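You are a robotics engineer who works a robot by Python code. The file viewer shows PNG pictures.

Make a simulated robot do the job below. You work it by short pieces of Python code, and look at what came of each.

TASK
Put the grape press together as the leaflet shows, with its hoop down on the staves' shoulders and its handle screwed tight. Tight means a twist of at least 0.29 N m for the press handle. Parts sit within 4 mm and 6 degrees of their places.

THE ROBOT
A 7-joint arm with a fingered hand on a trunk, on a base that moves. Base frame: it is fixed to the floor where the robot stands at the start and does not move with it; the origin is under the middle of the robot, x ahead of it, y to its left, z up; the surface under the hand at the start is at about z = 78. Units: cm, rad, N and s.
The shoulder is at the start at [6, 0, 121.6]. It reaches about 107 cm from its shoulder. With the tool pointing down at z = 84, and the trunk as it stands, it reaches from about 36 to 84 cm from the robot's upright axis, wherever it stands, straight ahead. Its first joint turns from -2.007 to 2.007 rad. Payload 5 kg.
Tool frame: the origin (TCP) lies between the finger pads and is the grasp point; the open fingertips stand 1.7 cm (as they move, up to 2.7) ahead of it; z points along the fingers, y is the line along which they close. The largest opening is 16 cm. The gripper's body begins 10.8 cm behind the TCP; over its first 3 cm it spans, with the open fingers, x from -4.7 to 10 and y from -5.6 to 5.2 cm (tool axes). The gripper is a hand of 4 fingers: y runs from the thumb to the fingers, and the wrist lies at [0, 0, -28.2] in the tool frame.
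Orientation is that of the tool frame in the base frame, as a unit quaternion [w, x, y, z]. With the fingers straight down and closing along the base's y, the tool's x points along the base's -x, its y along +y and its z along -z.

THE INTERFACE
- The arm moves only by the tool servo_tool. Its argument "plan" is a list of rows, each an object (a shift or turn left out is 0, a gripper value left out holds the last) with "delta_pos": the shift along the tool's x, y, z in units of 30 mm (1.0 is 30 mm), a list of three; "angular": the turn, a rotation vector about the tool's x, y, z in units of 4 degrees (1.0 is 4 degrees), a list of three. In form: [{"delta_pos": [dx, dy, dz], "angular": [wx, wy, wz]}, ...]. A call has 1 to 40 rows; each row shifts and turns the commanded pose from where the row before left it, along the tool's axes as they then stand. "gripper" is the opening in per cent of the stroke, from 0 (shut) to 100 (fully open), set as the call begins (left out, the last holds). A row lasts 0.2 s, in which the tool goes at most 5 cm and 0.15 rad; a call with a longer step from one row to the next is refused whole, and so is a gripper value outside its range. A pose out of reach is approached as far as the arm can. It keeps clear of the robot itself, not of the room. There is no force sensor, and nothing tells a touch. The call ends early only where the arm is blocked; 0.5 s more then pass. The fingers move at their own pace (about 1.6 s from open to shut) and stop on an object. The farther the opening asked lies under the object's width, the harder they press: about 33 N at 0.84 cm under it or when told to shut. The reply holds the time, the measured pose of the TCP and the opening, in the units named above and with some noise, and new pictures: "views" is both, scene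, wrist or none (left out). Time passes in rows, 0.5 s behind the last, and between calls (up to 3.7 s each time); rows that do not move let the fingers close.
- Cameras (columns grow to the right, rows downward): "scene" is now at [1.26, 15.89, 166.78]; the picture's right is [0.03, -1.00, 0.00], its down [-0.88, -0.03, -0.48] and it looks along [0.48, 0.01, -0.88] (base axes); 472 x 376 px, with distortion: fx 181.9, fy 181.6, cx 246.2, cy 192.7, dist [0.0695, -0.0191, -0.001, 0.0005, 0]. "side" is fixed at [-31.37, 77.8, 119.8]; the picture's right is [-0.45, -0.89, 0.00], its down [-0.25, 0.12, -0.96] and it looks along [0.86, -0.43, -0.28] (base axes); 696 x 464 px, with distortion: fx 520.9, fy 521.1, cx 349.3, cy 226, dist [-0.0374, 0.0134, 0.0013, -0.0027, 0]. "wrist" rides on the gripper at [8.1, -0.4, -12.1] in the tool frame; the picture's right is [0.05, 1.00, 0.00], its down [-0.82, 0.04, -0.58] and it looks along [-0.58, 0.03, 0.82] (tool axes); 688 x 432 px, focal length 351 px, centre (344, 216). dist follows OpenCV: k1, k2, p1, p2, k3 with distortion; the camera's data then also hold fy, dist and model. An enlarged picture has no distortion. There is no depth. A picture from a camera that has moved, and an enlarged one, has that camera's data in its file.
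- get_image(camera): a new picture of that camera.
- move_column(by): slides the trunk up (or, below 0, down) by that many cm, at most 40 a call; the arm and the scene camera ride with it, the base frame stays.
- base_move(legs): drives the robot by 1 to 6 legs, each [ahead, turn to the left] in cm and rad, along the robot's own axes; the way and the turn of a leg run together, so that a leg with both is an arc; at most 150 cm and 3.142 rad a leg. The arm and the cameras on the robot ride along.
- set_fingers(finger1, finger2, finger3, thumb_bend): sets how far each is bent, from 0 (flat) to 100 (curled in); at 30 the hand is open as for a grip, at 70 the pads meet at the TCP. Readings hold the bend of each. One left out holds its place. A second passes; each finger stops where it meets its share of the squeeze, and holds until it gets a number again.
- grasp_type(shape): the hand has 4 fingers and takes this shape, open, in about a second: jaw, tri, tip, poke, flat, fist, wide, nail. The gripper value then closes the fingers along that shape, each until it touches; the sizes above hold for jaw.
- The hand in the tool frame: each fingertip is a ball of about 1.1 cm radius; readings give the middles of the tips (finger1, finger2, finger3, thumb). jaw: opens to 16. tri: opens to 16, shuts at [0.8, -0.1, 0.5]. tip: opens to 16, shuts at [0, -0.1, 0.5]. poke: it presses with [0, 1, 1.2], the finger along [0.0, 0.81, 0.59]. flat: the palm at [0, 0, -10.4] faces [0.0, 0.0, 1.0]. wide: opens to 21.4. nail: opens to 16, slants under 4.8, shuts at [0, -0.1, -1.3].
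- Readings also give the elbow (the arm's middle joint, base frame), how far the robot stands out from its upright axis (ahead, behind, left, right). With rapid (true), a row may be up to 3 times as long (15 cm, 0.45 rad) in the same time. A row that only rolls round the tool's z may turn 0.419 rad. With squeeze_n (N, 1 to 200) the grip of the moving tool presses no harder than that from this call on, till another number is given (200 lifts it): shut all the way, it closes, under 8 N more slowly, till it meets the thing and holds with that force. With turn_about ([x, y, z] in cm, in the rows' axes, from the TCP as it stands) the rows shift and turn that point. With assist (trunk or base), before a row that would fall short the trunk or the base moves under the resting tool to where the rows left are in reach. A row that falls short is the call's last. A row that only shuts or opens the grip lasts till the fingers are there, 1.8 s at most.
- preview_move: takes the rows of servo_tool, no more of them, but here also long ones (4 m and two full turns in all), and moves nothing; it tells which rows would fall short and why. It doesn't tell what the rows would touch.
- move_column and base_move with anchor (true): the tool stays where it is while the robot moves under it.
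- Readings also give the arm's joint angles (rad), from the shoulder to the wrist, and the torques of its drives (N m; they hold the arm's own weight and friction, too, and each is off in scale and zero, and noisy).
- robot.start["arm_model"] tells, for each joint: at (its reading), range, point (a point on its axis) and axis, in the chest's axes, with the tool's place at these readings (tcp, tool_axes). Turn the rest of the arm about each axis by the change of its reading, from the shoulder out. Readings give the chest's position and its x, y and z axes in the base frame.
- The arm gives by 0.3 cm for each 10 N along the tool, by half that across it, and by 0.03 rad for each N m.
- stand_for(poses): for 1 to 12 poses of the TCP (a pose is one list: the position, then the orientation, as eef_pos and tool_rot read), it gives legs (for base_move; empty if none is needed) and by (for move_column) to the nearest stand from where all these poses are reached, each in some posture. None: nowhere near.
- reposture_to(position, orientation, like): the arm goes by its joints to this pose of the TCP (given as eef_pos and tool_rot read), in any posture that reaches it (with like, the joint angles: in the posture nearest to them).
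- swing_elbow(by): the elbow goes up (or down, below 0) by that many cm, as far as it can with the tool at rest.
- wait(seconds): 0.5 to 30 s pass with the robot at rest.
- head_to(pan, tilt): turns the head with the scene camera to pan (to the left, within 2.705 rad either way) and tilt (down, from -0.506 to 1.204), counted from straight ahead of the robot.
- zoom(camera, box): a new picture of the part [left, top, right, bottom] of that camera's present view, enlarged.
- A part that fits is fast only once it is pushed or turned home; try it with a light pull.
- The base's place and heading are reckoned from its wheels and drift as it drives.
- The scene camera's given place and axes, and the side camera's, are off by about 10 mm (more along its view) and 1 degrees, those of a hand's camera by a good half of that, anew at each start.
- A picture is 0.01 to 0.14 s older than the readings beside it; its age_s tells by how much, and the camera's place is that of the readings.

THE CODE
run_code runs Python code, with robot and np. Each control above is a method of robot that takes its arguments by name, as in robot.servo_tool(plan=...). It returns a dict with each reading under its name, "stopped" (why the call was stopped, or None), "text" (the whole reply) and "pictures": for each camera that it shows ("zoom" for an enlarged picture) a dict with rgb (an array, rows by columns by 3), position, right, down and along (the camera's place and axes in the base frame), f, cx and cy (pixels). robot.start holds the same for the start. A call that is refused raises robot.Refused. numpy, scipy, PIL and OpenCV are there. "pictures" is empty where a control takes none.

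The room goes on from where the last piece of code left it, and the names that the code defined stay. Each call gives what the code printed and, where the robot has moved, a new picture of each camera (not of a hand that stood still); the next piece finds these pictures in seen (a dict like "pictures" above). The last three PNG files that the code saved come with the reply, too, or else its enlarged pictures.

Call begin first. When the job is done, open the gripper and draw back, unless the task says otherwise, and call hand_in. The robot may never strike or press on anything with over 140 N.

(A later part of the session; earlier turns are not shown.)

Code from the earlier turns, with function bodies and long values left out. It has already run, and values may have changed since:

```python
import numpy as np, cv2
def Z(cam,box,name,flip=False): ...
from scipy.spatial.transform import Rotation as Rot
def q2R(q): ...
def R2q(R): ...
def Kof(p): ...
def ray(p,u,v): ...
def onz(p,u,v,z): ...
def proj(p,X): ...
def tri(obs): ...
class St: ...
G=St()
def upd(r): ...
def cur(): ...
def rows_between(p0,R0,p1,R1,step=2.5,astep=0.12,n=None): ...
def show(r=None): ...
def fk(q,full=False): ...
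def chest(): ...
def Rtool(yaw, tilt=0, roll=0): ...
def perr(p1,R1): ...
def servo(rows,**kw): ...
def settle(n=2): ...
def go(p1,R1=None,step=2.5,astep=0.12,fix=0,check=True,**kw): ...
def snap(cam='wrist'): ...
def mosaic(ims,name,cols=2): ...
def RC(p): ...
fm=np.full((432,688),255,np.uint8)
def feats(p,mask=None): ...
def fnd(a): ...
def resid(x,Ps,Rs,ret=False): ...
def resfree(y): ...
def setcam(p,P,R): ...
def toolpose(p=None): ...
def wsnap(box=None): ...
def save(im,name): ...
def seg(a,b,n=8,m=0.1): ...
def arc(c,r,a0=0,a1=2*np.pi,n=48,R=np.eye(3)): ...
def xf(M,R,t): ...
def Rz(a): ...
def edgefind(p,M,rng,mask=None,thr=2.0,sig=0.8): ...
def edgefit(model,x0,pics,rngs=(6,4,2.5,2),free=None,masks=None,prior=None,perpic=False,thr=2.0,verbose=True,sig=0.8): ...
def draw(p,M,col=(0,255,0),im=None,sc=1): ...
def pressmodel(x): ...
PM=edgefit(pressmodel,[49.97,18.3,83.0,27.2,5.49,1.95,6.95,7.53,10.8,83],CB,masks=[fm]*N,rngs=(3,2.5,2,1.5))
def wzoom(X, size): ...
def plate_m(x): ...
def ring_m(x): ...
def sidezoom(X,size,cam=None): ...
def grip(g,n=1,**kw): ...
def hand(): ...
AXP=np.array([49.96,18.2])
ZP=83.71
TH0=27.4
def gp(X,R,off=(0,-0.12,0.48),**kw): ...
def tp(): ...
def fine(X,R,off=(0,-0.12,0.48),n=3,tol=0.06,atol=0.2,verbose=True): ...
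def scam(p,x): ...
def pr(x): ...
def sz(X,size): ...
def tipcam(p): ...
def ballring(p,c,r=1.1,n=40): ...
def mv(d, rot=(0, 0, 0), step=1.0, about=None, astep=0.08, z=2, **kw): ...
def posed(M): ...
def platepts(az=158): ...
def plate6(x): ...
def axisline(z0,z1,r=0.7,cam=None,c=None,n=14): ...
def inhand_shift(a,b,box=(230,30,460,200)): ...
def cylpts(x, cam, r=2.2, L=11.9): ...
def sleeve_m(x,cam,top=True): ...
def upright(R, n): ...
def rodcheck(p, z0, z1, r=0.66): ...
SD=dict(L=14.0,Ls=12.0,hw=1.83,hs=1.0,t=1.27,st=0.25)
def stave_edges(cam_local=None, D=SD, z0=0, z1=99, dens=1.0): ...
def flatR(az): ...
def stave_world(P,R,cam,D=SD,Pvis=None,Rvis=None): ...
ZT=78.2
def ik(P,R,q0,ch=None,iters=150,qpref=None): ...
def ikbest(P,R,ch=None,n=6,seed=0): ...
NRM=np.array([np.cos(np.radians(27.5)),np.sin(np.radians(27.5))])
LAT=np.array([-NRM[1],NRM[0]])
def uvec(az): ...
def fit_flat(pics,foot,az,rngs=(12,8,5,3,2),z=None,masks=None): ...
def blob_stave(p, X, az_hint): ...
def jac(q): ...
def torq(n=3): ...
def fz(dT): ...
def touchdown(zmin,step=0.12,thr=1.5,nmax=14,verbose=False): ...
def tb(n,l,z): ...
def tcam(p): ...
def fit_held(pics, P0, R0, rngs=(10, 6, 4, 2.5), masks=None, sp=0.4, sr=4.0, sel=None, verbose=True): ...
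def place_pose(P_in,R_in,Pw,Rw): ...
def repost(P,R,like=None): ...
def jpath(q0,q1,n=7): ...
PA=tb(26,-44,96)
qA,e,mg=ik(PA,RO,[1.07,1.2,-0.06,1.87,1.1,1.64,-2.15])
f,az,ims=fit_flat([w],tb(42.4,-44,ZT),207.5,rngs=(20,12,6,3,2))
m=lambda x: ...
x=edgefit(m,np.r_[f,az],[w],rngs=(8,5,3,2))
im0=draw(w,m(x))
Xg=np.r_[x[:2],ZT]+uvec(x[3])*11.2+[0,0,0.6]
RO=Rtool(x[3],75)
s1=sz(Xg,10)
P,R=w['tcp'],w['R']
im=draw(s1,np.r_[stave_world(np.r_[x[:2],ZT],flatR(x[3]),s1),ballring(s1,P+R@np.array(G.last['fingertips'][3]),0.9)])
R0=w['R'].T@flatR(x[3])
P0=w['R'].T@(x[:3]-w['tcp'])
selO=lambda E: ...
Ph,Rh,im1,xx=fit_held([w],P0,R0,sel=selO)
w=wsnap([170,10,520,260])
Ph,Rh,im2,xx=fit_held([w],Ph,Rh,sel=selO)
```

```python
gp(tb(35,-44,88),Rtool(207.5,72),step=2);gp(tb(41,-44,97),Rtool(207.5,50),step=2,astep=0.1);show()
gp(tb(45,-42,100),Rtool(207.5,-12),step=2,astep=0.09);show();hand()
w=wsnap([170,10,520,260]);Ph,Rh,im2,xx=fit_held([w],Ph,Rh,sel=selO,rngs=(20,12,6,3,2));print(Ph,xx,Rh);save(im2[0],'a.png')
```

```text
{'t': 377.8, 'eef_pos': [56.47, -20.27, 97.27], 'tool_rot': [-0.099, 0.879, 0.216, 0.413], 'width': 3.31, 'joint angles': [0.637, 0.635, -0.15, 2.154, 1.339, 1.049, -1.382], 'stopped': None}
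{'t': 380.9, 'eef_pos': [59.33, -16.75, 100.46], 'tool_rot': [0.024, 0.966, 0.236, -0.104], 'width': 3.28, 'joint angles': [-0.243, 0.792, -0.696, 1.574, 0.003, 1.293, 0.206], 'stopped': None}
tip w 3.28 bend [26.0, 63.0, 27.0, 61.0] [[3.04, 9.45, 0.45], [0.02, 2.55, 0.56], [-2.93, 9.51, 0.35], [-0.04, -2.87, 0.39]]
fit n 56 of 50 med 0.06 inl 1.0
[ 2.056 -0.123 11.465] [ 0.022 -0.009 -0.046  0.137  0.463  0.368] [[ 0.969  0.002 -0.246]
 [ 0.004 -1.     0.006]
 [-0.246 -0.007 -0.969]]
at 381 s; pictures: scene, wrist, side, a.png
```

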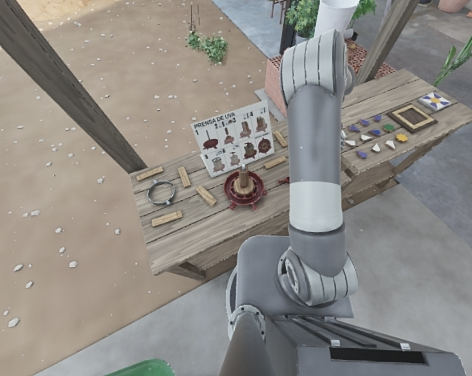

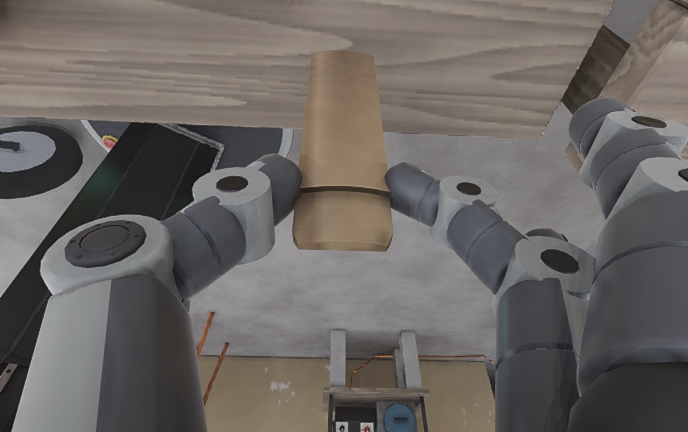

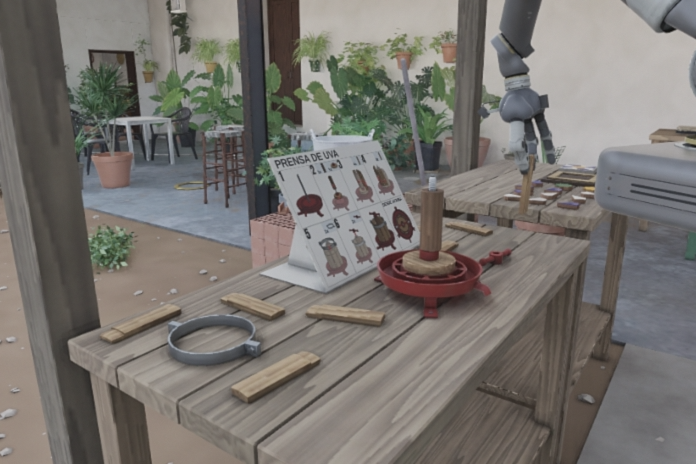

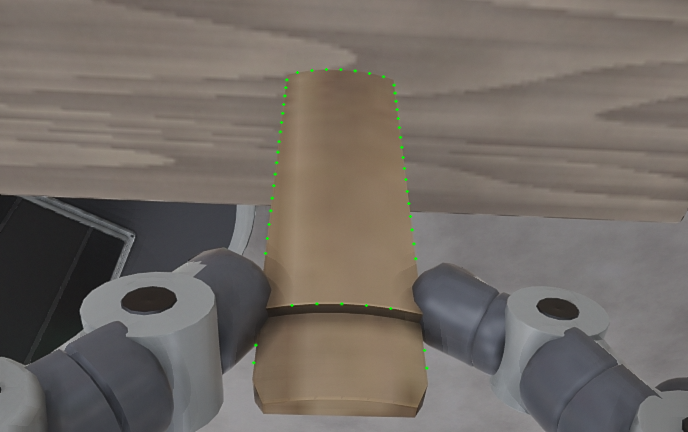

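```python
PM[6]=6.905;PM[5]=1.945
G.stand={}   # slot -> (P,R) of the staves that stand
G.dP=np.zeros(3)
def slotR(A,lean=0):
    r=uvec(A);R=np.array([r,np.cross([0,0,1.],r),[0,0,1.]]).T
    return R@Rot.from_euler('y',lean,degrees=True).as_matrix()
def slotP(A,z,dr=0): return np.r_[AXP,z]+uvec(A)*(5.515+dr)
def stave_hull(P,R):
    hw,hs,t,L=SD['hw'],SD['hs'],SD['t'],SD['L']
    return np.array([[x,y,z] for z in(0,L) for x,y in[(0,-hw),(0,hw),(hs,-hw),(hs,hw),(t-.07,hw/2),(t-.07,-hw/2),(t,0)]])@R.T+P
def occl(p,hulls,grow=3):
    m=np.full(p['rgb'].shape[:2],255,np.uint8)
    for H in hulls:
        if ((H-p['position'])@p['along']).min()<1: continue
        cv2.fillConvexPoly(m,cv2.convexHull(np.clip(proj(p,H),-5000,5000).astype(np.int32)),0)
    return cv2.erode(m,np.ones((2*grow+1,2*grow+1)))
def cyl_hull(r,z0,z1,c=None): 
    c=AXP if c is None else c
    return np.r_[arc([*c,z0],r,n=32)[:,:3],arc([*c,z1],r,n=32)[:,:3]]
def press_edges(dense=2):
    cx,cy,z,th,a,hw,ro,rr,rim,zr=PM;xo=np.sqrt(ro**2-hw**2);al=np.arcsin(hw/ro)*0.85;L=[]
    one=np.r_[seg([a,-hw,0],[a,hw,0],6*dense),seg([a,hw,0],[xo,hw,0],3*dense,.2),seg([a,-hw,0],[xo,-hw,0],3*dense,.2),arc([0,0,0],ro,-al,al,6*dense)]
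    for k in range(8): L.append(xf(one,Rz(TH0+45*k),[*AXP,ZP]))
    L.append(arc([*AXP,ZP],rr,n=48*dense));L.append(arc([*AXP,ZP+0.06],rim,n=48*dense));return np.concatenate(L)
def fit_press(w,extra=[],rngs=(10,6,4,2.5),x0=None,zs=0.03):
    E=press_edges();hs=[cyl_hull(5.28,ZP,ZP+1.65),cyl_hull(2.25,ZP,99.3)]+[stave_hull(*v) for v in G.stand.values()]+extra
    x=np.zeros(4) if x0 is None else x0
    m=lambda x:xf(xf(E,np.eye(3),-np.r_[AXP,0]),Rz(x[3]),np.r_[AXP,0]+x[:3])
    x=edgefit(m,x,[w],rngs=rngs,masks=[occl(w,hs,5)],prior=lambda x:np.r_[x[:2]/1.0,x[2]/zs,x[3]/0.3]);return x,m(x)
def look_slot(A,side=True):
    global Ph,Rh
    w=wsnap([170,0,520,250]);Ph,Rh,_,xx=fit_held([w],Ph,Rh,sel=selO,rngs=(6,4,2.5))
    w=wsnap([240,0,450,130]);P,R=w['tcp']+w['R']@Ph,w['R']@Rh
    x,E=fit_press(w,[stave_hull(P,R)])
    Rs=slotR(A+x[3]);e=Rs.T@(P-(slotP(A+x[3],ZP)+x[:3]));a=np.degrees(Rot.from_matrix(Rs.T@R).as_rotvec())
    print('press offset',x,'| foot - slot (radial, across, up)',e,'angles',a,'| change in hand',xx)
    im=draw(w,E);ims=[draw(w,stave_world(P,R,w),(255,255,0),im)]
    if side:
        s=sz(slotP(A,85),8);ims.append(draw(s,stave_world(P-x[:3],R,s),(255,255,0)))
    return e,a,x,ims
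def stave_to(Pw,Rw,**kw):
    P,R=place_pose(Ph,Rh,Pw,Rw);return go(P,R,**kw)
A=TH0
stave_to(slotP(A,90,6)+np.r_[-LAT*8,0],slotR(A),step=2.5);stave_to(slotP(A,87,1),slotR(A),step=1.5);stave_to(slotP(A,84.8),slotR(A),step=0.8)
fine(slotP(A,84.8),slotR(A)@Rh.T,off=Ph,n=1);show()
e,a,x,ims=look_slot(A);mosaic(ims,'a.png')
```

```text
fine 1 [0.061 0.024 0.085] [ 0.108 -0.018 -0.193]
{'t': 388.3, 'eef_pos': [55.5, 21.06, 96.4], 'tool_rot': [0.034, 0.963, 0.239, -0.12], 'width': 3.32, 'joint angles': [-0.85, 0.848, -0.634, 1.571, 0.08, 1.351, 0.784], 'stopped': None}
fit n 55 of 50 med 0.1 inl 0.87
fit n 147 of 480 med 0.46 inl 0.76
press offset [-0.086 -0.055  0.124 -0.033] | foot - slot (radial, across, up) [0.09  0.068 0.963] angles [0.409 0.109 0.212] | change in hand [ 0.053  0.033 -0.096  0.485 -0.041 -0.109]
at 388 s; pictures: scene, wrist, side, a.png
```

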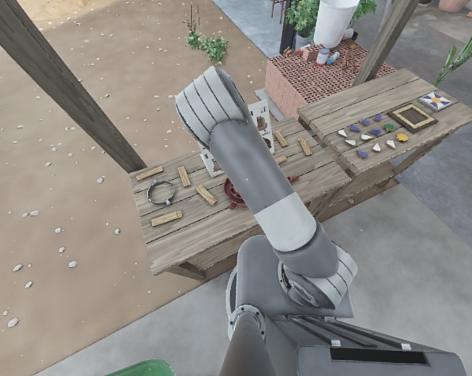

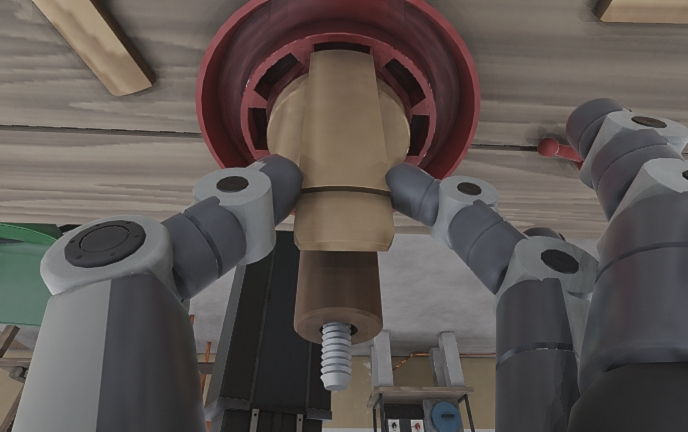

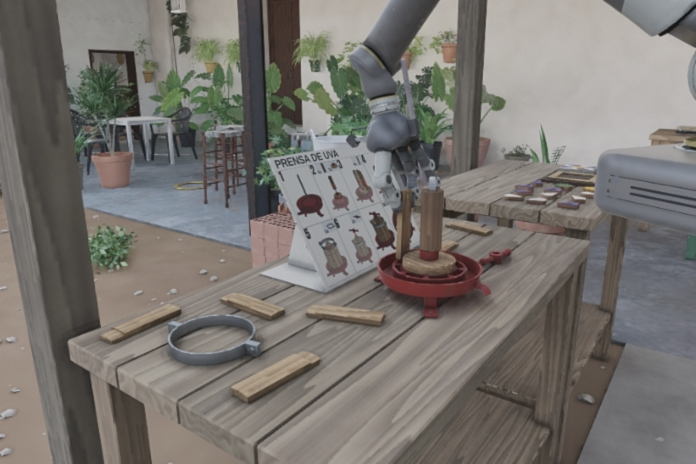

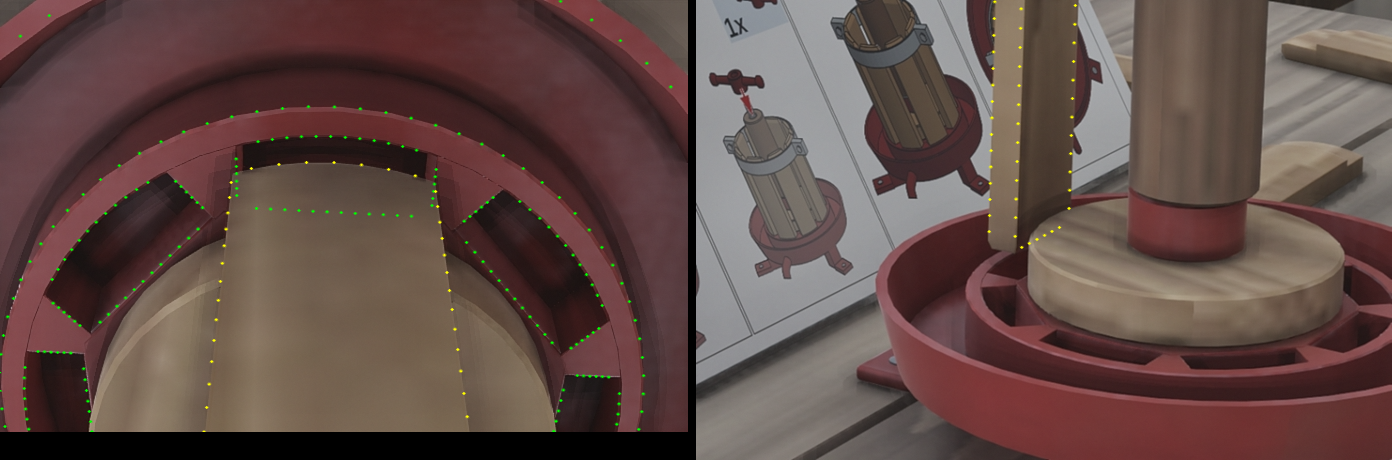

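```python
Rs=slotR(A);mv(Rs@[-e[0]-0.02,-e[1],-0.6],step=0.4)
e,a,x,ims=look_slot(A,False);T0=torq(3);ref=wsnap();box=(300,40,390,200)
mv(Rs@[-e[0]*0.7,-e[1]*0.7,-0.3],step=0.3)
for i in range(14):
    F=fz(torq(1)-T0);w=wsnap();print(round((w['tcp']+w['R']@Ph)[2]-ZP-x[2],2),round(F,1),inhand_shift(ref,w,box))
    if F>4: break
    mv([0,0,-0.25],z=1)
ims.append(wsnap([240,0,450,130])['rgb']);ims.append(sz(slotP(A,90),17)['rgb']);mosaic(ims,'a.png')
```

```text
fit n 56 of 50 med 0.09 inl 1.0
fit n 145 of 480 med 0.4 inl 0.76
press offset [-0.083  0.005  0.057 -0.005] | foot - slot (radial, across, up) [-0.031  0.035  0.403] angles [ 0.418 -0.004  0.137] | change in hand [-0.024 -0.     0.043 -0.004  0.091  0.075]
0.06 -0.6 (0.0, 0.2, 0.68)
-0.16 -0.9 (0.2, 0.3, 0.56)
-0.41 -0.2 (0.2, 0.4, 0.41)
-0.61 -1.1 (0.1, -0.2, 0.36)
-0.83 -1.0 (0.1, 0.6, 0.38)
-1.13 -1.1 (-0.1, -0.1, 0.39)
-1.34 -0.4 (-0.1, -0.3, 0.43)
-1.6 -0.8 (-0.2, -0.2, 0.33)
-1.82 -1.0 (-0.1, 0.7, 0.39)
-1.89 3.6 (-0.1, 0.4, 0.29)
-1.92 9.7 (0.1, 1.0, 0.35)
at 400 s; pictures: scene, wrist, side, a.png
```

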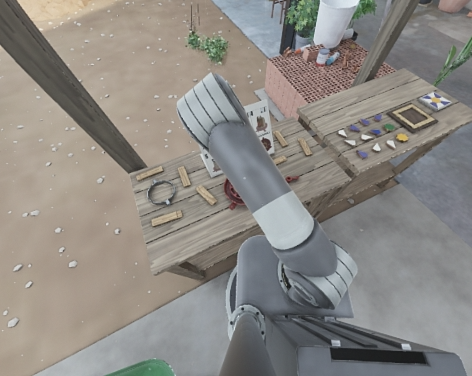

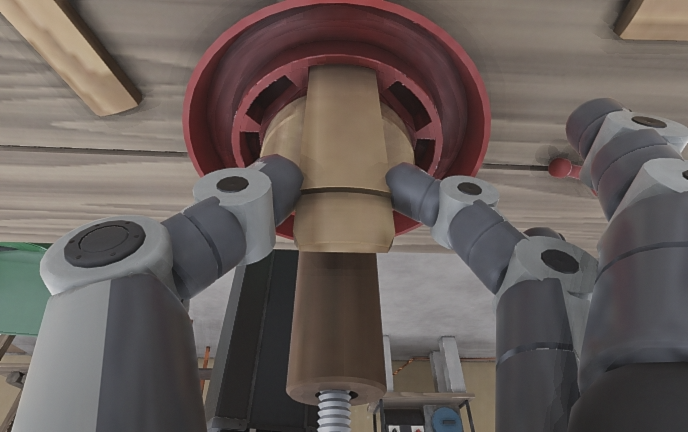

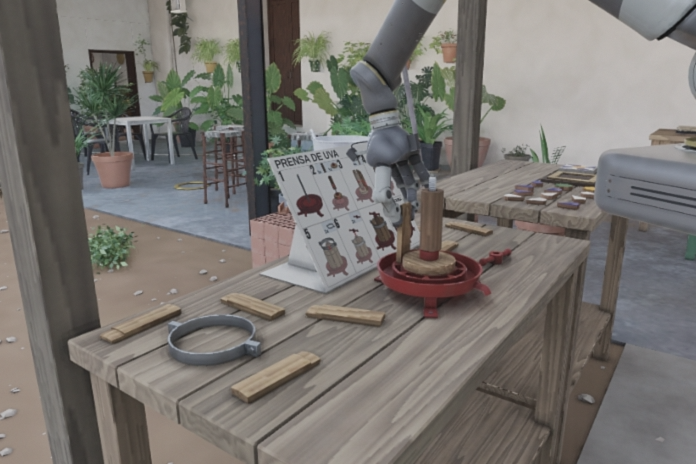

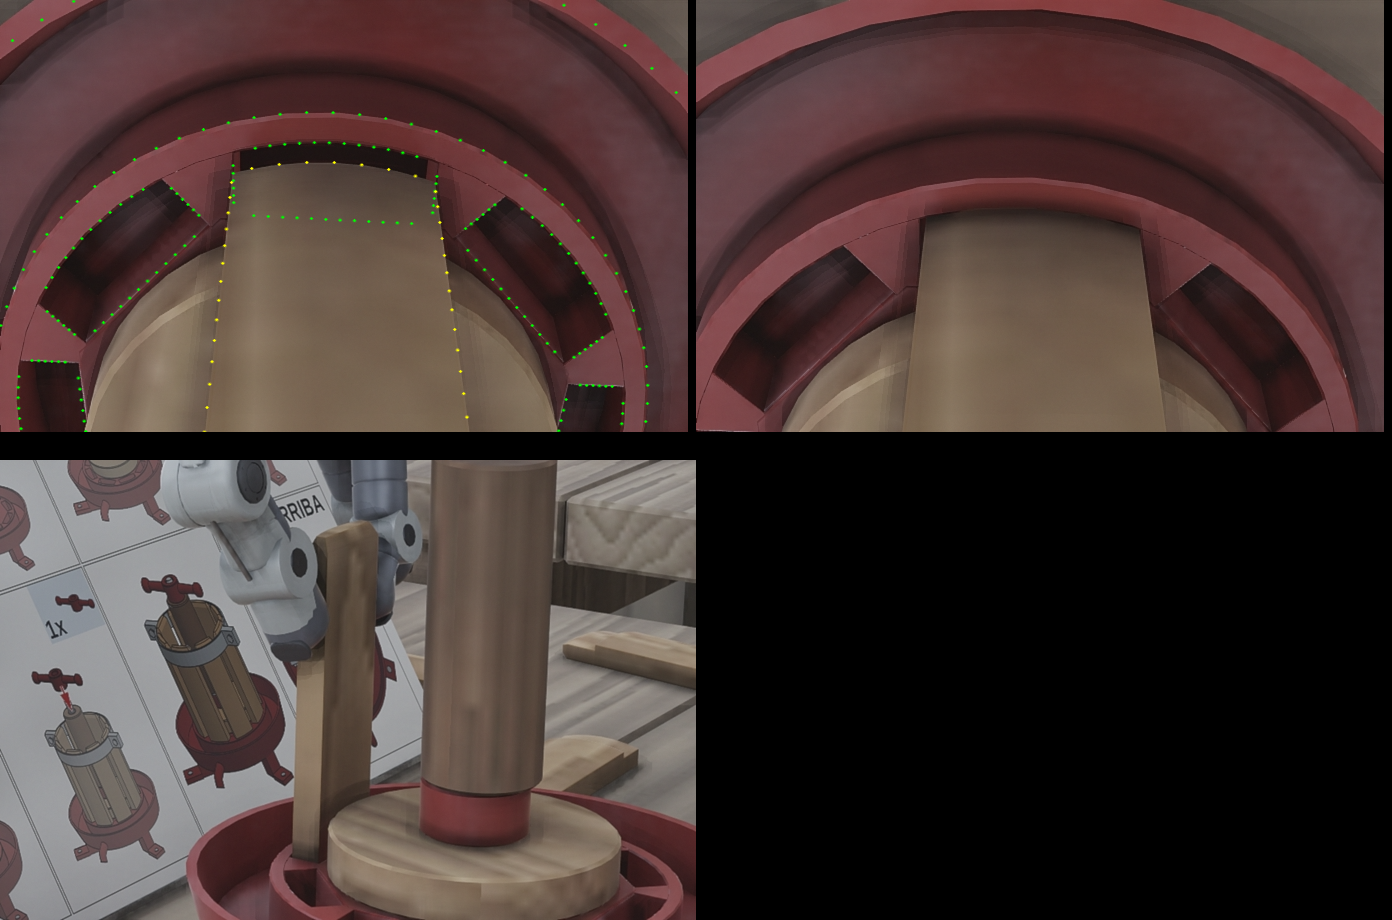

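```python
mv([0,0,0.4]);w=wsnap([170,0,520,250]);print(fz(torq(2)-T0),(w['tcp']+w['R']@Ph)[2]-ZP-x[2])
def stave_side(P,R,s=None,rngs=(8,5,3),zmin=2.6,zmax=10):
    s=sz(P+R[:,2]*7,16) if s is None else s
    E=stave_edges(R.T@(s['position']-P));E=E[(E[:,2]>zmin)&(E[:,2]<zmax)&(abs(E[:,5])>0.9)]
    rt=np.r_[s['right'][:2],0];ax=np.cross([0,0,1.],rt)
    m=lambda x:xf(xf(E,R,0),Rot.from_rotvec(ax*np.radians(x[1])).as_matrix(),P+rt*x[0])
    x=edgefit(m,[0,0],[s],rngs=rngs,verbose=False);return x,draw(s,m(x))
Pf=slotP(A,ZP-1.9);ims=[]
print('lean seen',stave_side(Pf,slotR(A))[0])
for k in range(4):
    mv([0,0,0],rot=Rs[:,1]*1.0,about=slotP(A,ZP-1.0,0.65),astep=0.01);T=torq(1)
    w=wsnap();xx,im=stave_side(Pf,slotR(A,k+1));print(k+1,'rest lean (deg, to the picture right)',xx,inhand_shift(ref,w,(300,70,390,200)),T-T0)
    if abs(xx[1])>0.9: break
save(im,'a.png');G.k=k+1
```

```text
1.8881734221474002 -1.855847504993571
lean seen [-0.027  0.58 ]
1 rest lean (deg, to the picture right) [0.012 0.459] (0.0, 0.8, 0.65) [ 0.18   0.947  0.363  0.957  0.147 -0.143  0.033]
2 rest lean (deg, to the picture right) [0.026 0.478] (-0.0, 0.6, 0.58) [-0.01   0.367  0.703  0.857  0.157 -0.093  0.003]
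3 rest lean (deg, to the picture right) [0.029 0.809] (-0.1, 1.2, 0.57) [ 0.18   0.677  0.263  0.967  0.047 -0.183 -0.007]
4 rest lean (deg, to the picture right) [0.063 0.691] (0.0, 1.2, 0.58) [-0.07   0.347  0.573  0.747  0.197 -0.153  0.003]
at 406 s; pictures: scene, wrist, side, a.png
```

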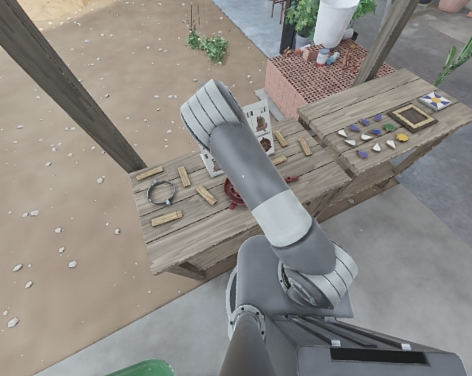

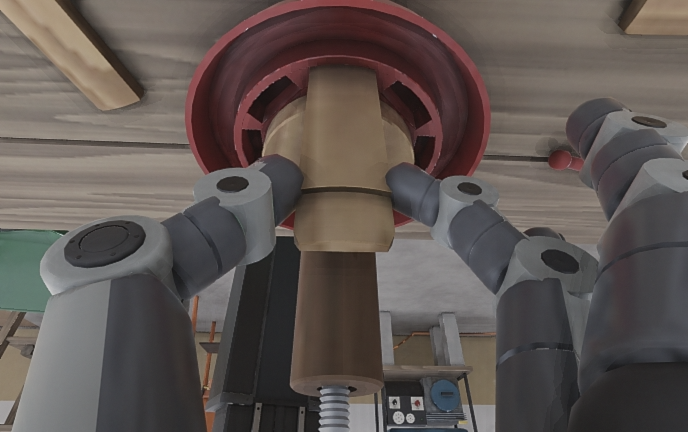

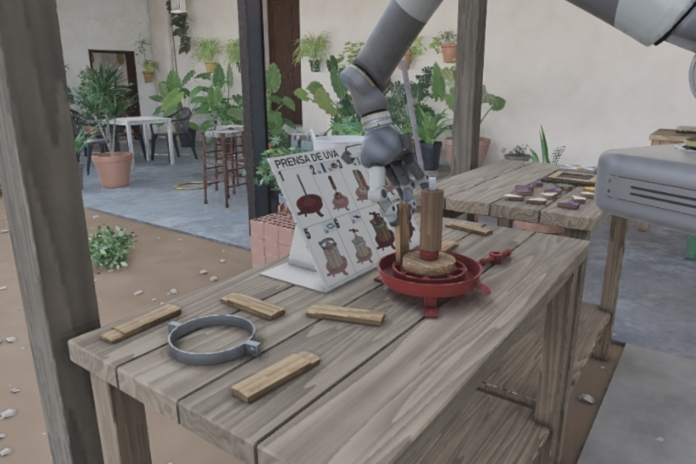

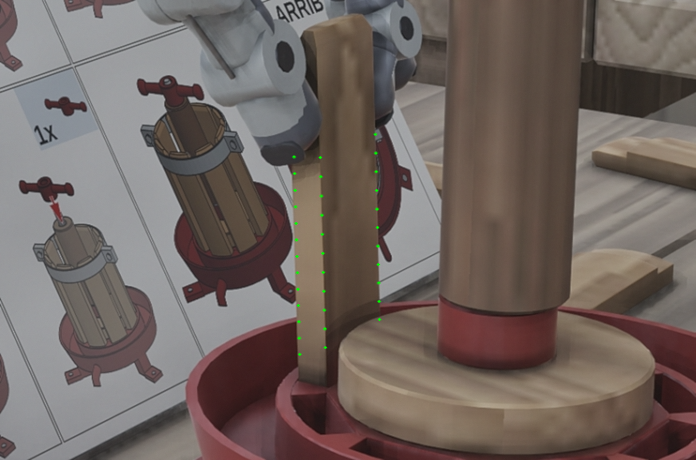

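```python
mv([0,0,0],rot=Rs[:,1]*-3.8,about=slotP(A,ZP-1.0,0.65),astep=0.02);mv([0,0,-0.1]);print(stave_side(Pf,slotR(A))[0])
grip(30);hand();s1=sz(slotP(A,89),17)
P,R=cur();mv(-R[:,2]*5,step=1);mv([0,0,10],step=2,squeeze_n=200)
G.stand[0]=(Pf,slotR(A));xx,im=stave_side(Pf,slotR(A),zmax=11.5);print(xx)
s=sz(slotP(A,90),18);save(draw(s,stave_world(Pf,slotR(A),s)),'a.png');show()
```

```text
[ 0.045 -0.028]
tip w 4.84 bend [3.0, 58.0, 4.0, 58.0] [[2.9, 12.29, -1.4], [0.03, 3.42, 0.61], [-2.96, 12.15, -1.13], [-0.03, -3.76, 0.44]]
[0.067 0.056]
{'t': 413.1, 'eef_pos': [56.57, 21.67, 108.28], 'tool_rot': [0.033, 0.964, 0.236, -0.122], 'width': 4.84, 'joint angles': [-0.85, 0.712, -0.661, 1.452, -0.131, 1.639, 0.74], 'stopped': None}
at 413 s; pictures: scene, wrist, side, a.png
```

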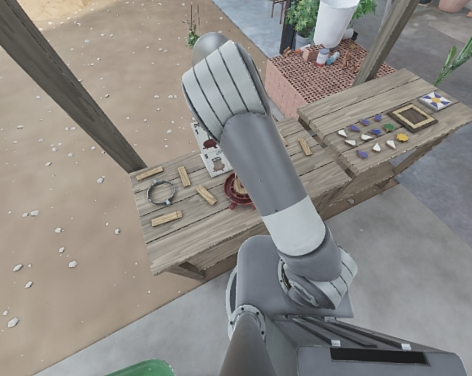

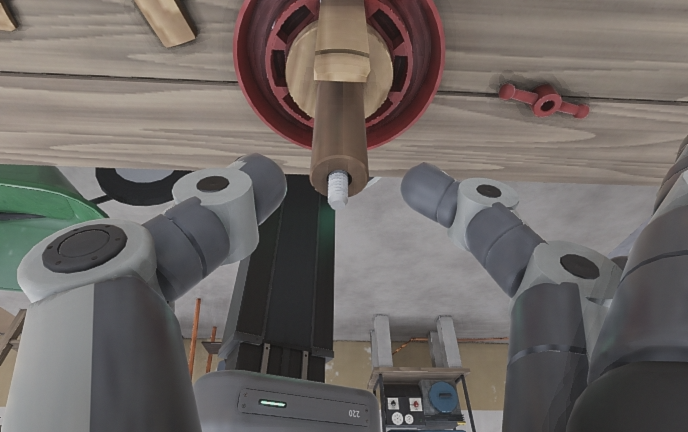

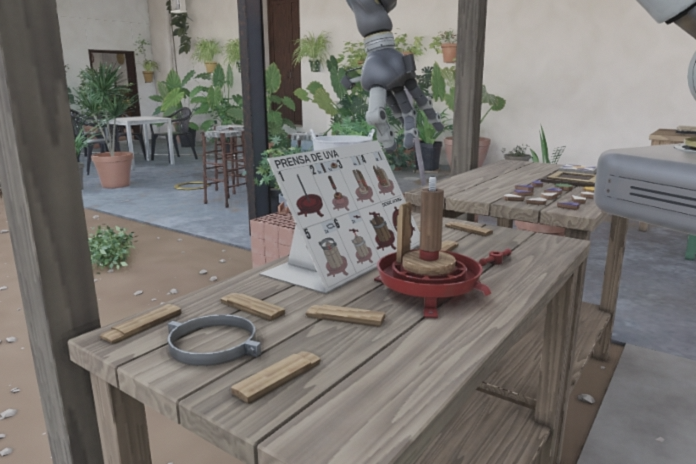

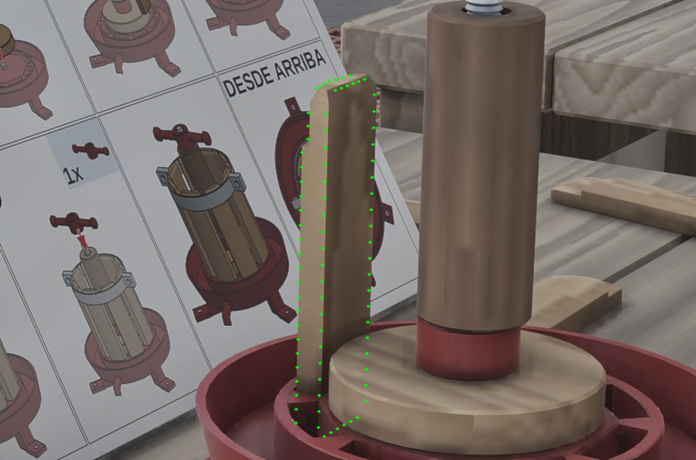

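```python
upd(robot.grasp_type(shape='jaw'));grip(100)
go([62,-5,112],Rtool(-80,0));go([68,-12,104],Rtool(0,0));settle();show();V1=wsnap()
go([66,-14,100],Rtool(-35,-5));settle();V2=wsnap()
go([74,-10,102],Rtool(14,0));settle();V3=wsnap();show()
mosaic([V1['rgb'],V2['rgb'],V3['rgb']],'a.png')
```

```text
{'t': 420.8, 'eef_pos': [68.11, -12.13, 104.27], 'tool_rot': [0.0, -0.001, 1.0, 0.0], 'width': 15.98, 'joint angles': [0.115, 0.686, -0.113, 1.428, -0.253, 1.211, -2.152], 'stopped': None}
{'t': 425.6, 'eef_pos': [73.92, -9.9, 101.98], 'tool_rot': [0.0, -0.117, 0.993, -0.002], 'width': 15.98, 'joint angles': [0.115, 0.85, -0.054, 1.183, -0.325, 1.307, -2.34], 'stopped': None}
at 426 s; pictures: scene, wrist, side, a.png
```

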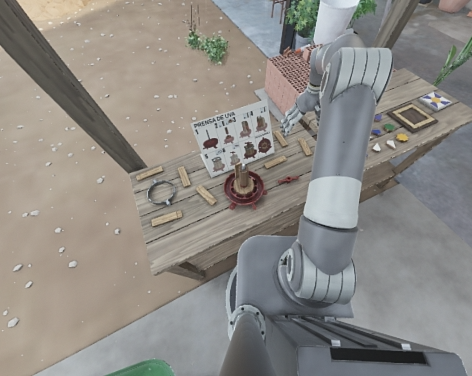

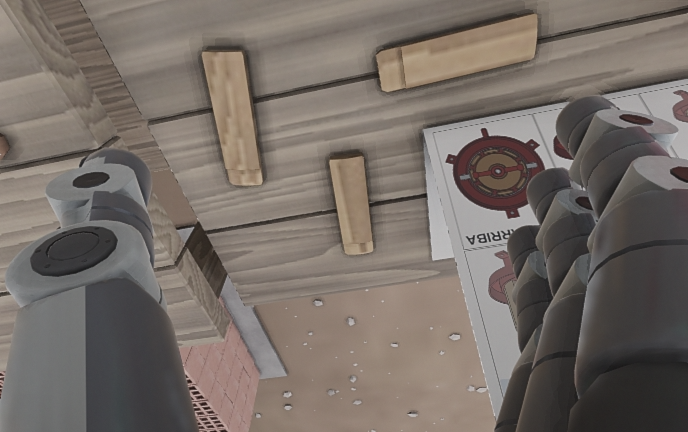

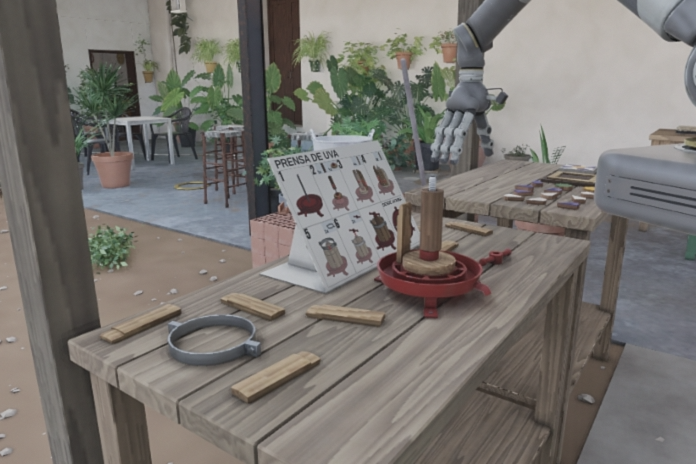

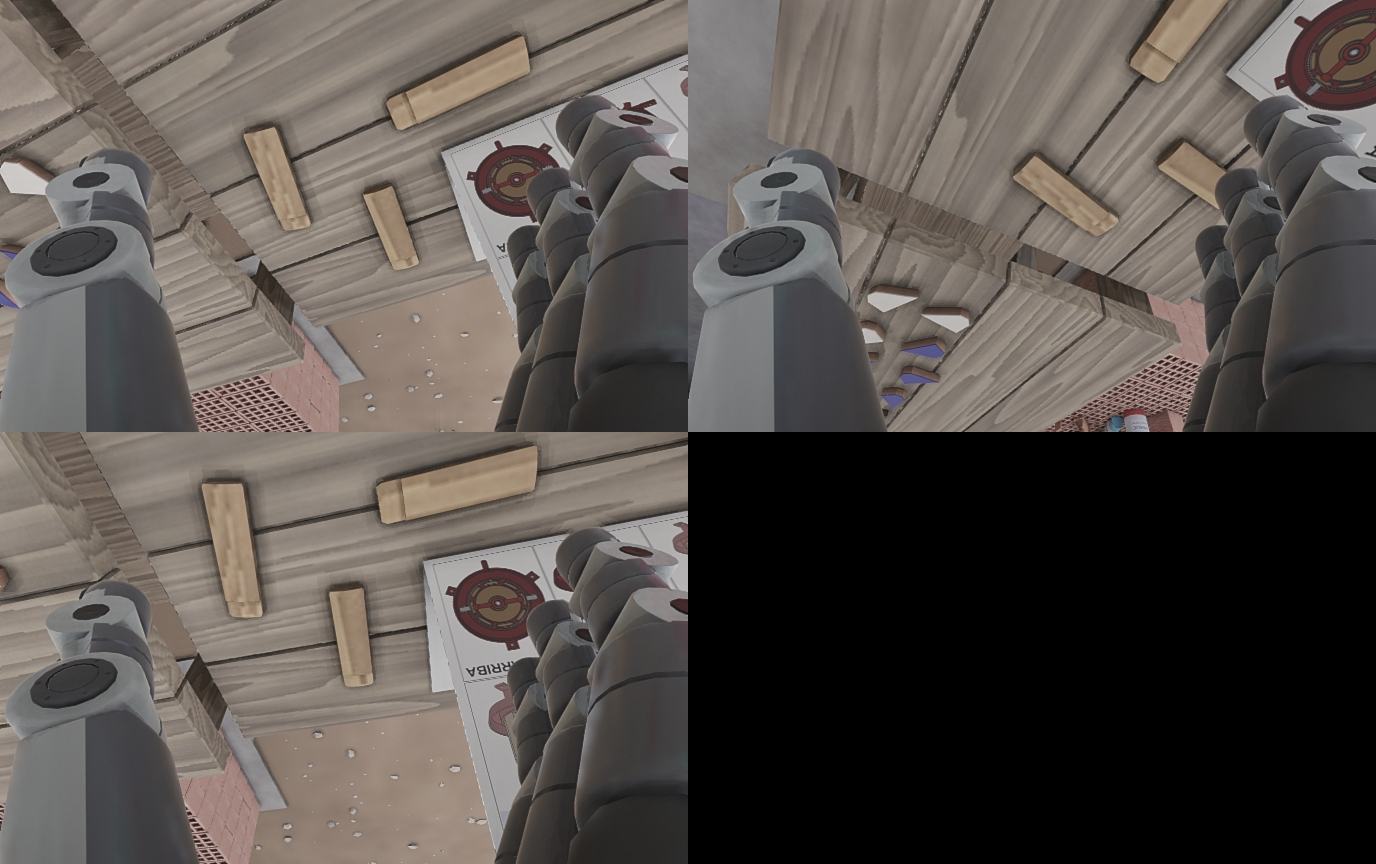

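```python
def nl(X): X=np.array(X);return np.round(np.r_[X[:2]@NRM,X[:2]@LAT,X[2:]],2)
for nm,o in dict(corner=[(V1,302,358),(V2,486,341),(V3,226,338)],gap=[(V1,252,307),(V2,417,317),(V3,177,265)]).items():
    X,e=tri(o);print(nm,nl(X),e)
print('table end',nl(onz(V1,212,196,ZT)),nl(onz(V2,230,192,ZT)),'leaflet corner',nl(onz(V3,423,129,ZT+.2)),'stand',nl(onz(V3,432,259,ZT)))
ST={}
for nm,X,az in [('s6',[70,0,79],-61.5),('s7',[89,-4.5,79],14),('s8',[82,-19.3,79],14)]:
    f,az=blob_stave(V3,X,az);f,az,ims=fit_flat([V1,V3],f,az,rngs=(5,3,2),masks=[fm,fm]);ST[nm]=(f,az);print(nm,f,az,nl(f),nl(f+uvec(az)*14.08))
```

```text
corner [ 90.83 -65.88  84.16] [0.13421101562898494, 0.6890813919221753, 0.5572060011540666]
gap [ 77.48 -66.19  84.09] [0.12985028442465835, 0.10353597378775609, 0.1727842337002481]
table end [ 62.82 -64.13  78.2 ] [ 48.81 -63.36  78.2 ] leaflet corner [ 69.1  -35.88  78.4 ] stand [ 88.17 -35.97  78.2 ]
blob 70.24 -0.17 14.42 3.93 -61.2
fit n 162 of 180 med 0.17 inl 0.81
s6 [66.823  5.968 78.2  ] -60.919244117463045 [ 62.03 -25.56  78.2 ] [ 62.42 -39.64  78.2 ]
blob 89.19 -4.35 13.74 3.97 23.7
fit n 180 of 186 med 0.23 inl 0.95
s7 [82.946 -7.044 78.2  ] 23.52145247146317 [ 70.32 -44.55  78.2 ] [ 84.37 -45.52  78.2 ]
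blob 82.47 -19.05 13.87 4.03 16.1
fit n 181 of 186 med 0.2 inl 0.73
s8 [ 75.875 -20.962  78.2  ] 15.927058925058022 [ 57.62 -53.63  78.2 ] [ 71.42 -56.45  78.2 ]
at 426 s; pictures: none, as the robot has not moved
```

```python
def nail_over(f,az,flip,s=6.8,tilt=0,roll=-1.5,h=9):
    # hand in nail shape above the stave; refit the stave
    yaw=az if flip else az+180
    R=Rtool(yaw,tilt,roll);Xc=f+uvec(az)*s
    if G.last['shape']!='nail': upd(robot.grasp_type(shape='nail'))
    grip(29,squeeze_n=200)
    gp(np.r_[Xc[:2],ZT+h],R,off=NMID,step=2.5);settle()
    w=wsnap([200,0,500,330]);f2,az2,ims=fit_flat([w],f,az,rngs=(16,10,5,3,2));print('stave',f2,az2,'change',f2-f,az2-az);return f2,az2,ims
NMID=np.array([0,-0.2,-1.24])
def nail_down(f,az,flip,s=6.8,tilt=0,roll=-1.5):
    yaw=az if flip else az+180
    R=Rtool(yaw,tilt,roll);Xc=f+uvec(az)*s
    gp(np.r_[Xc[:2],ZT+3.3],R,off=NMID,step=1.5);fine(np.r_[Xc[:2],ZT+3.0],R,off=NMID,n=1,verbose=False)
    w=wsnap([200,0,500,330]);f2,az2,ims=fit_flat([w],f,az,rngs=(10,5,3,2),masks=[nailmask(w)]);Xc=f2+uvec(az2)*s
    if np.linalg.norm(f2-f)>0.7: save(ims[0],'a.png');raise RuntimeError('stave not where expected %s'%(f2-f))
    P=w['tcp']+w['R']@NMID;mv(np.r_[Xc[:2]-P[:2],ZT+1.45-P[2]],step=0.6)
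    T0=touchdown(ZT+0.35-1.24);P,R=tp();print('tip middle height',round((P+R@NMID)[2]-ZT,2),'off centre',flatR(az2).T@(P+R@NMID-Xc));return f2,az2,T0
def nailmask(w):
    t=tcam(w);hs=[]
    for k in(1,3):
        c=np.array(G.last['fingertips'][k]);sg=np.sign(c[1])
        hs.append(np.r_[ballring(t,c,1.15)[:,:3],ballring(t,c+[0,sg*2.5,-0.7],1.7)[:,:3]])
    return occl(t,hs,2)
def nail_close(f,az):
    global Ph,Rh
    mv([0,0,0.1]);P,R=tp();R0=R.T@flatR(az);P0=R.T@(f-P)
    grip(0,squeeze_n=5);settle(2);w1=G.last['width'];servo([{'delta_pos':[0,0,0]}]*3,squeeze_n=12);w2=G.last['width']
    if not 2.9<w2<3.6: raise RuntimeError('width %s %s'%(w1,w2))
    mv([0,0,1.8],step=0.6);w3=G.last['width'];print('widths',w1,w2,w3)
    if w3<2.9: raise RuntimeError('slipped')
    upd(robot.set_fingers(finger1=0,finger3=0));hand()
    w=wsnap([200,0,500,350]);Ph,Rh,ims,x=fit_held([w],P0,R0,masks=[nailmask(w)],sr=2.0);print('in hand',Ph,x,[Rh.T@(np.array(G.last['fingertips'][k])-Ph) for k in(1,3)]);return ims
go([72,-14,102],Rtool(16,0));upd(robot.move_column(by=-10));show()
f,az=ST['s8'];kw=dict(flip=True,s=5.7,tilt=-5,roll=-2.5)
upd(robot.grasp_type(shape='nail'))
f,az,ims=nail_over(f,az,**kw);show()
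f,az,T0=nail_down(f,az,**kw);hand();mosaic(ims+[sz(f+uvec(az)*6,16)['rgb']],'a.png')
```

```text
{'t': 428.5, 'eef_pos': [71.88, -14.19, 92.17], 'tool_rot': [0.0, -0.142, 0.99, 0.002], 'width': 15.98, 'joint angles': [0.175, 0.817, -0.068, 1.248, -0.293, 1.271, -2.459], 'stopped': None}
fit n 60 of 73 med 0.25 inl 0.97
stave [ 75.885 -20.948  78.2  ] 15.785451093171538 change [0.01  0.014 0.   ] -0.14160783188648374
{'t': 434.2, 'eef_pos': [81.36, -19.28, 86.1], 'tool_rot': [0.042, -0.141, 0.989, 0.029], 'width': 4.75, 'joint angles': [0.272, 1.211, -0.028, 0.653, -0.3, 1.457, -2.592], 'stopped': None}
fit n 67 of 73 med 0.24 inl 1.0
touch: steps 5 F 3.4 tcp [ 81.313 -19.27   78.006]
tip middle height 1.03 off centre [ 1.032  0.104 -0.081]
nail w 4.73 bend [2.0, 62.0, 2.0, 46.0] [[2.92, 12.26, -1.36], [0.07, 3.28, -1.2], [-3.03, 12.46, -1.48], [-0.08, -3.6, -1.44]]
at 443 s; pictures: scene, wrist, side, a.png
```

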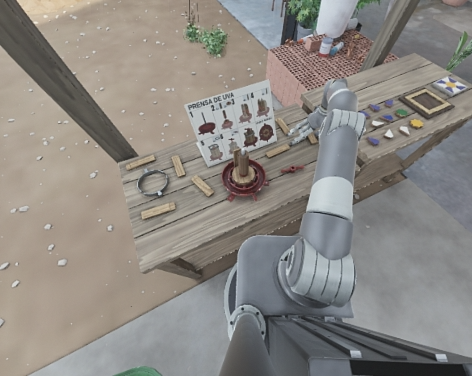

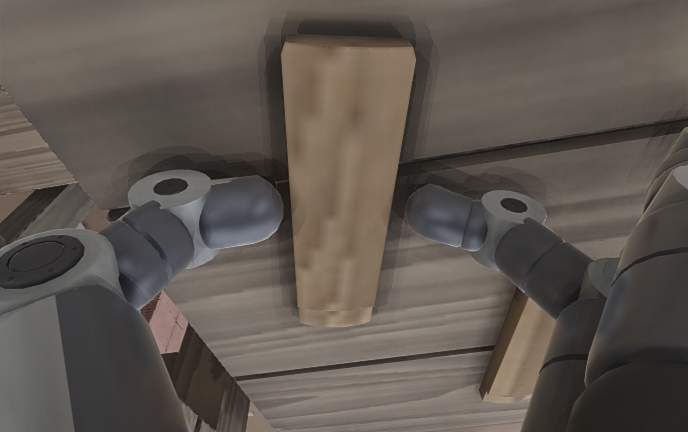

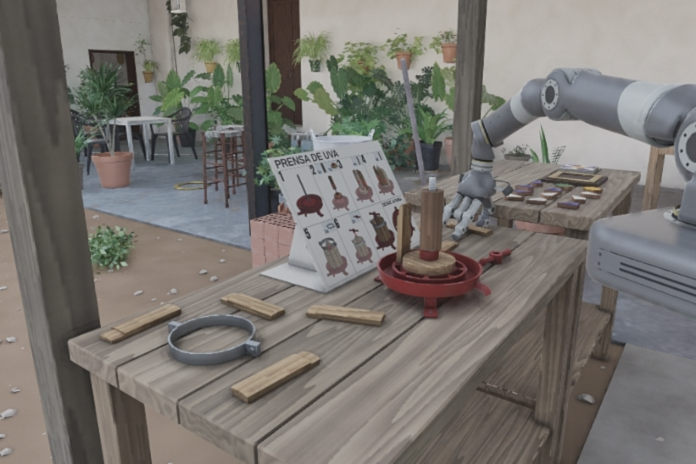

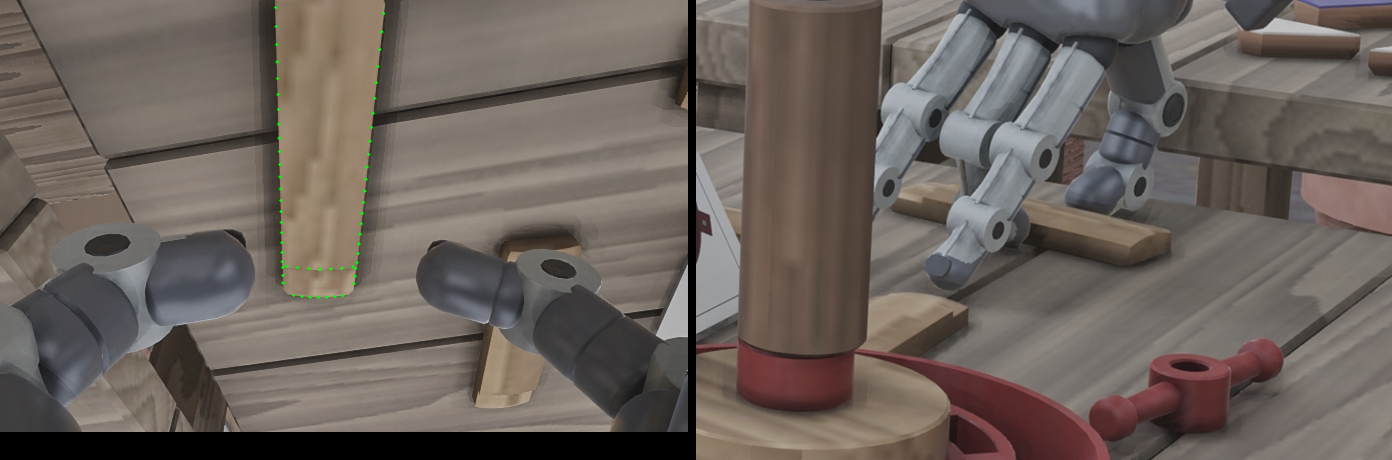

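```python
ims=nail_close(f,az);save(ims[0],'a.png')
```

```text
widths 3.28 3.23 3.18
fingers w 13.26 bend [10.0, 68.0, 12.0, 51.0] [[2.96, 11.34, -0.61], [0.06, 2.42, -1.22], [-3.0, 11.27, -0.54], [-0.03, -2.98, -1.4]]
fit n 70 of 73 med 0.28 inl 0.89
in hand [ 5.767 -0.168 -0.84 ] [ 0.117 -0.012 -0.096  0.166  1.48   0.107] [array([ 1.139, -2.55 ,  5.622]), array([1.086, 2.853, 5.701])]
at 449 s; pictures: scene, wrist, side, a.png
```

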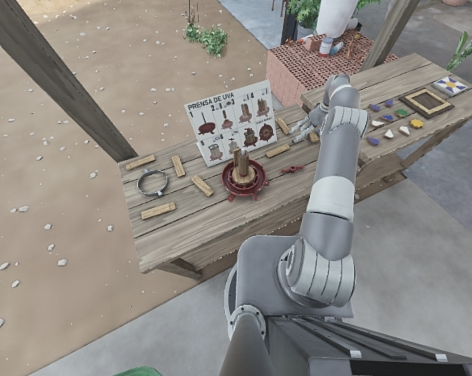

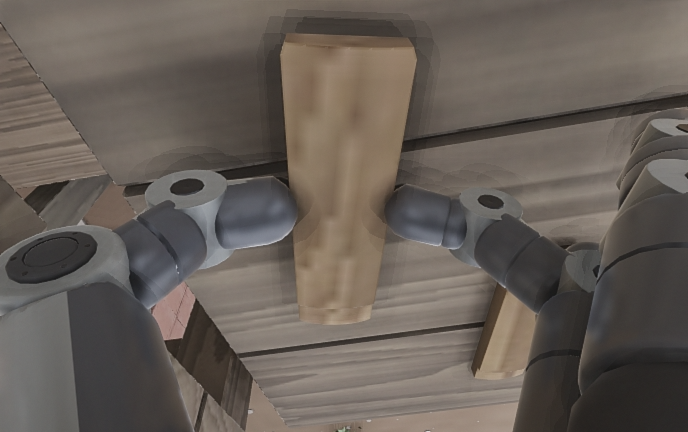

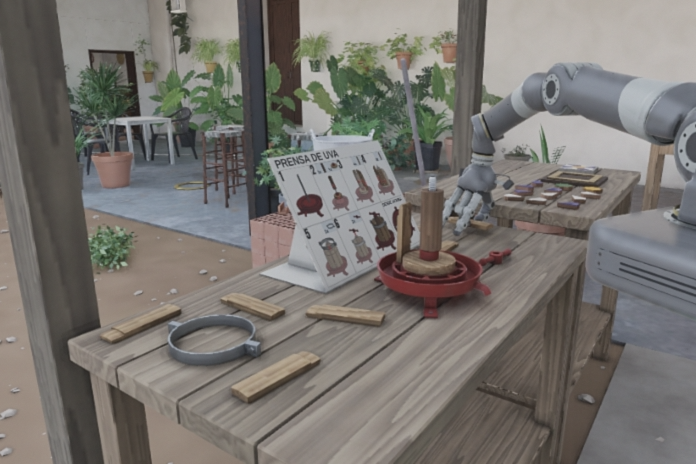

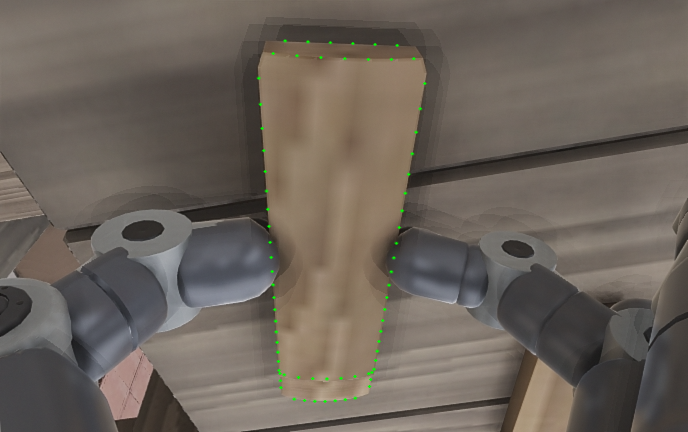

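```python
def yaw_of(R): 
    y=R[:,1];return np.degrees(np.arctan2(y[1],y[0]))-90
def turn(d,about=None,dp=(0,0,0),astep=0.1):
    n=int(np.ceil(abs(d)/100))
    for i in range(n):
        p,R=cur();rows=rows_between(p,R,p+np.array(dp)/n,Rz(d/n)@R,2.5,astep)
        pv=robot.preview_move(plan=rows)
        if 'every row is in reach' not in pv['text']: raise RuntimeError(pv['text'])
        r=servo(rows)
        if r['stopped']: raise RuntimeError(r['stopped'])
    settle(1)
LE=-44
def lay_edge(l=None):
    global Ph,Rh
    l=LE if l is None else l
    Rw=flatR(207.5);Pw=tb(42.35,l,ZT)
    tips=np.array([Rh.T@(np.array(G.last['fingertips'][k])-Ph) for k in(0,2)]);need=max(0,1.3-tips[:,0].min());sg=np.sign(tips[0,1]);ang=-sg*np.degrees(need/abs(tips[0,1]))
    Rw=Rw@Rot.from_euler('z',ang,degrees=True).as_matrix();print('idle tips',tips[:,0],'extra roll',round(ang,1))
    stave_to(Pw+[0,0,3],Rw,step=2);w=wsnap([200,0,500,350]);Ph,Rh,ims,x=fit_held([w],Ph,Rh,masks=[nailmask(w)],sr=1.0,rngs=(6,4,2.5));print('change',x,G.last['bend'])
    if np.linalg.norm(x[:3])>0.6 or np.linalg.norm(x[3:])>5: save(ims[0],'a.png');raise RuntimeError('moved in hand')
    stave_to(Pw+[0,0,1.2],Rw,step=1);fine(Pw+[0,0,1.0],Rw@Rh.T,off=Ph,n=1,verbose=False);mv([0,0,-0.3]);T0=torq(3)
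    for i in range(12):
        mv([0,0,-0.15],z=1);F=fz(torq(1)-T0);P,R=tp();zb=(P+R@(Ph+Rh@[0,0,7]))[2]
        if F>1.5 or zb<ZT-0.1: break
    c=P+R@(Ph+Rh@[0,0,6.85]);print('down: F',round(F,1),'middle',nl(c))
    if zb>ZT+0.5 or c[:2]@NRM<34.8: raise RuntimeError('not down')
    mv([0,0,0.1]);servo([{'delta_pos':[0,0,0]}]*2+[{'delta_pos':[0,0,-0.1]}]*2,gripper=28);mv([0,0,8],step=1.5)
    return P+R@Ph
mv([0,0,7],step=1.5);go(tb(50,-46,90),step=2);turn(-168.5);show();hand()
Pf=lay_edge();print(nl(Pf))
```

```text
{'t': 460.3, 'eef_pos': [65.66, -17.52, 90.17], 'tool_rot': [0.034, 0.971, 0.236, -0.036], 'width': 13.35, 'joint angles': [-0.267, 0.894, -0.812, 1.459, 0.227, 1.272, 0.108], 'stopped': None}
fingers w 13.35 bend [10.0, 68.0, 10.0, 51.0] [[3.08, 11.49, -0.64], [0.06, 2.42, -1.22], [-3.06, 11.53, -0.77], [-0.03, -2.98, -1.4]]
idle tips [0.629 1.454] extra roll 3.3
fit n 71 of 73 med 0.26 inl 0.9
change [-0.001  0.043 -0.003 -2.956  0.247  0.302] [10.0, 68.0, 10.0, 51.0]
down: F 2.1 middle [ 35.35 -44.01  78.13]
[ 42.2  -44.04  78.13]
at 475 s; pictures: scene, wrist, side, 805_zoom.png
```

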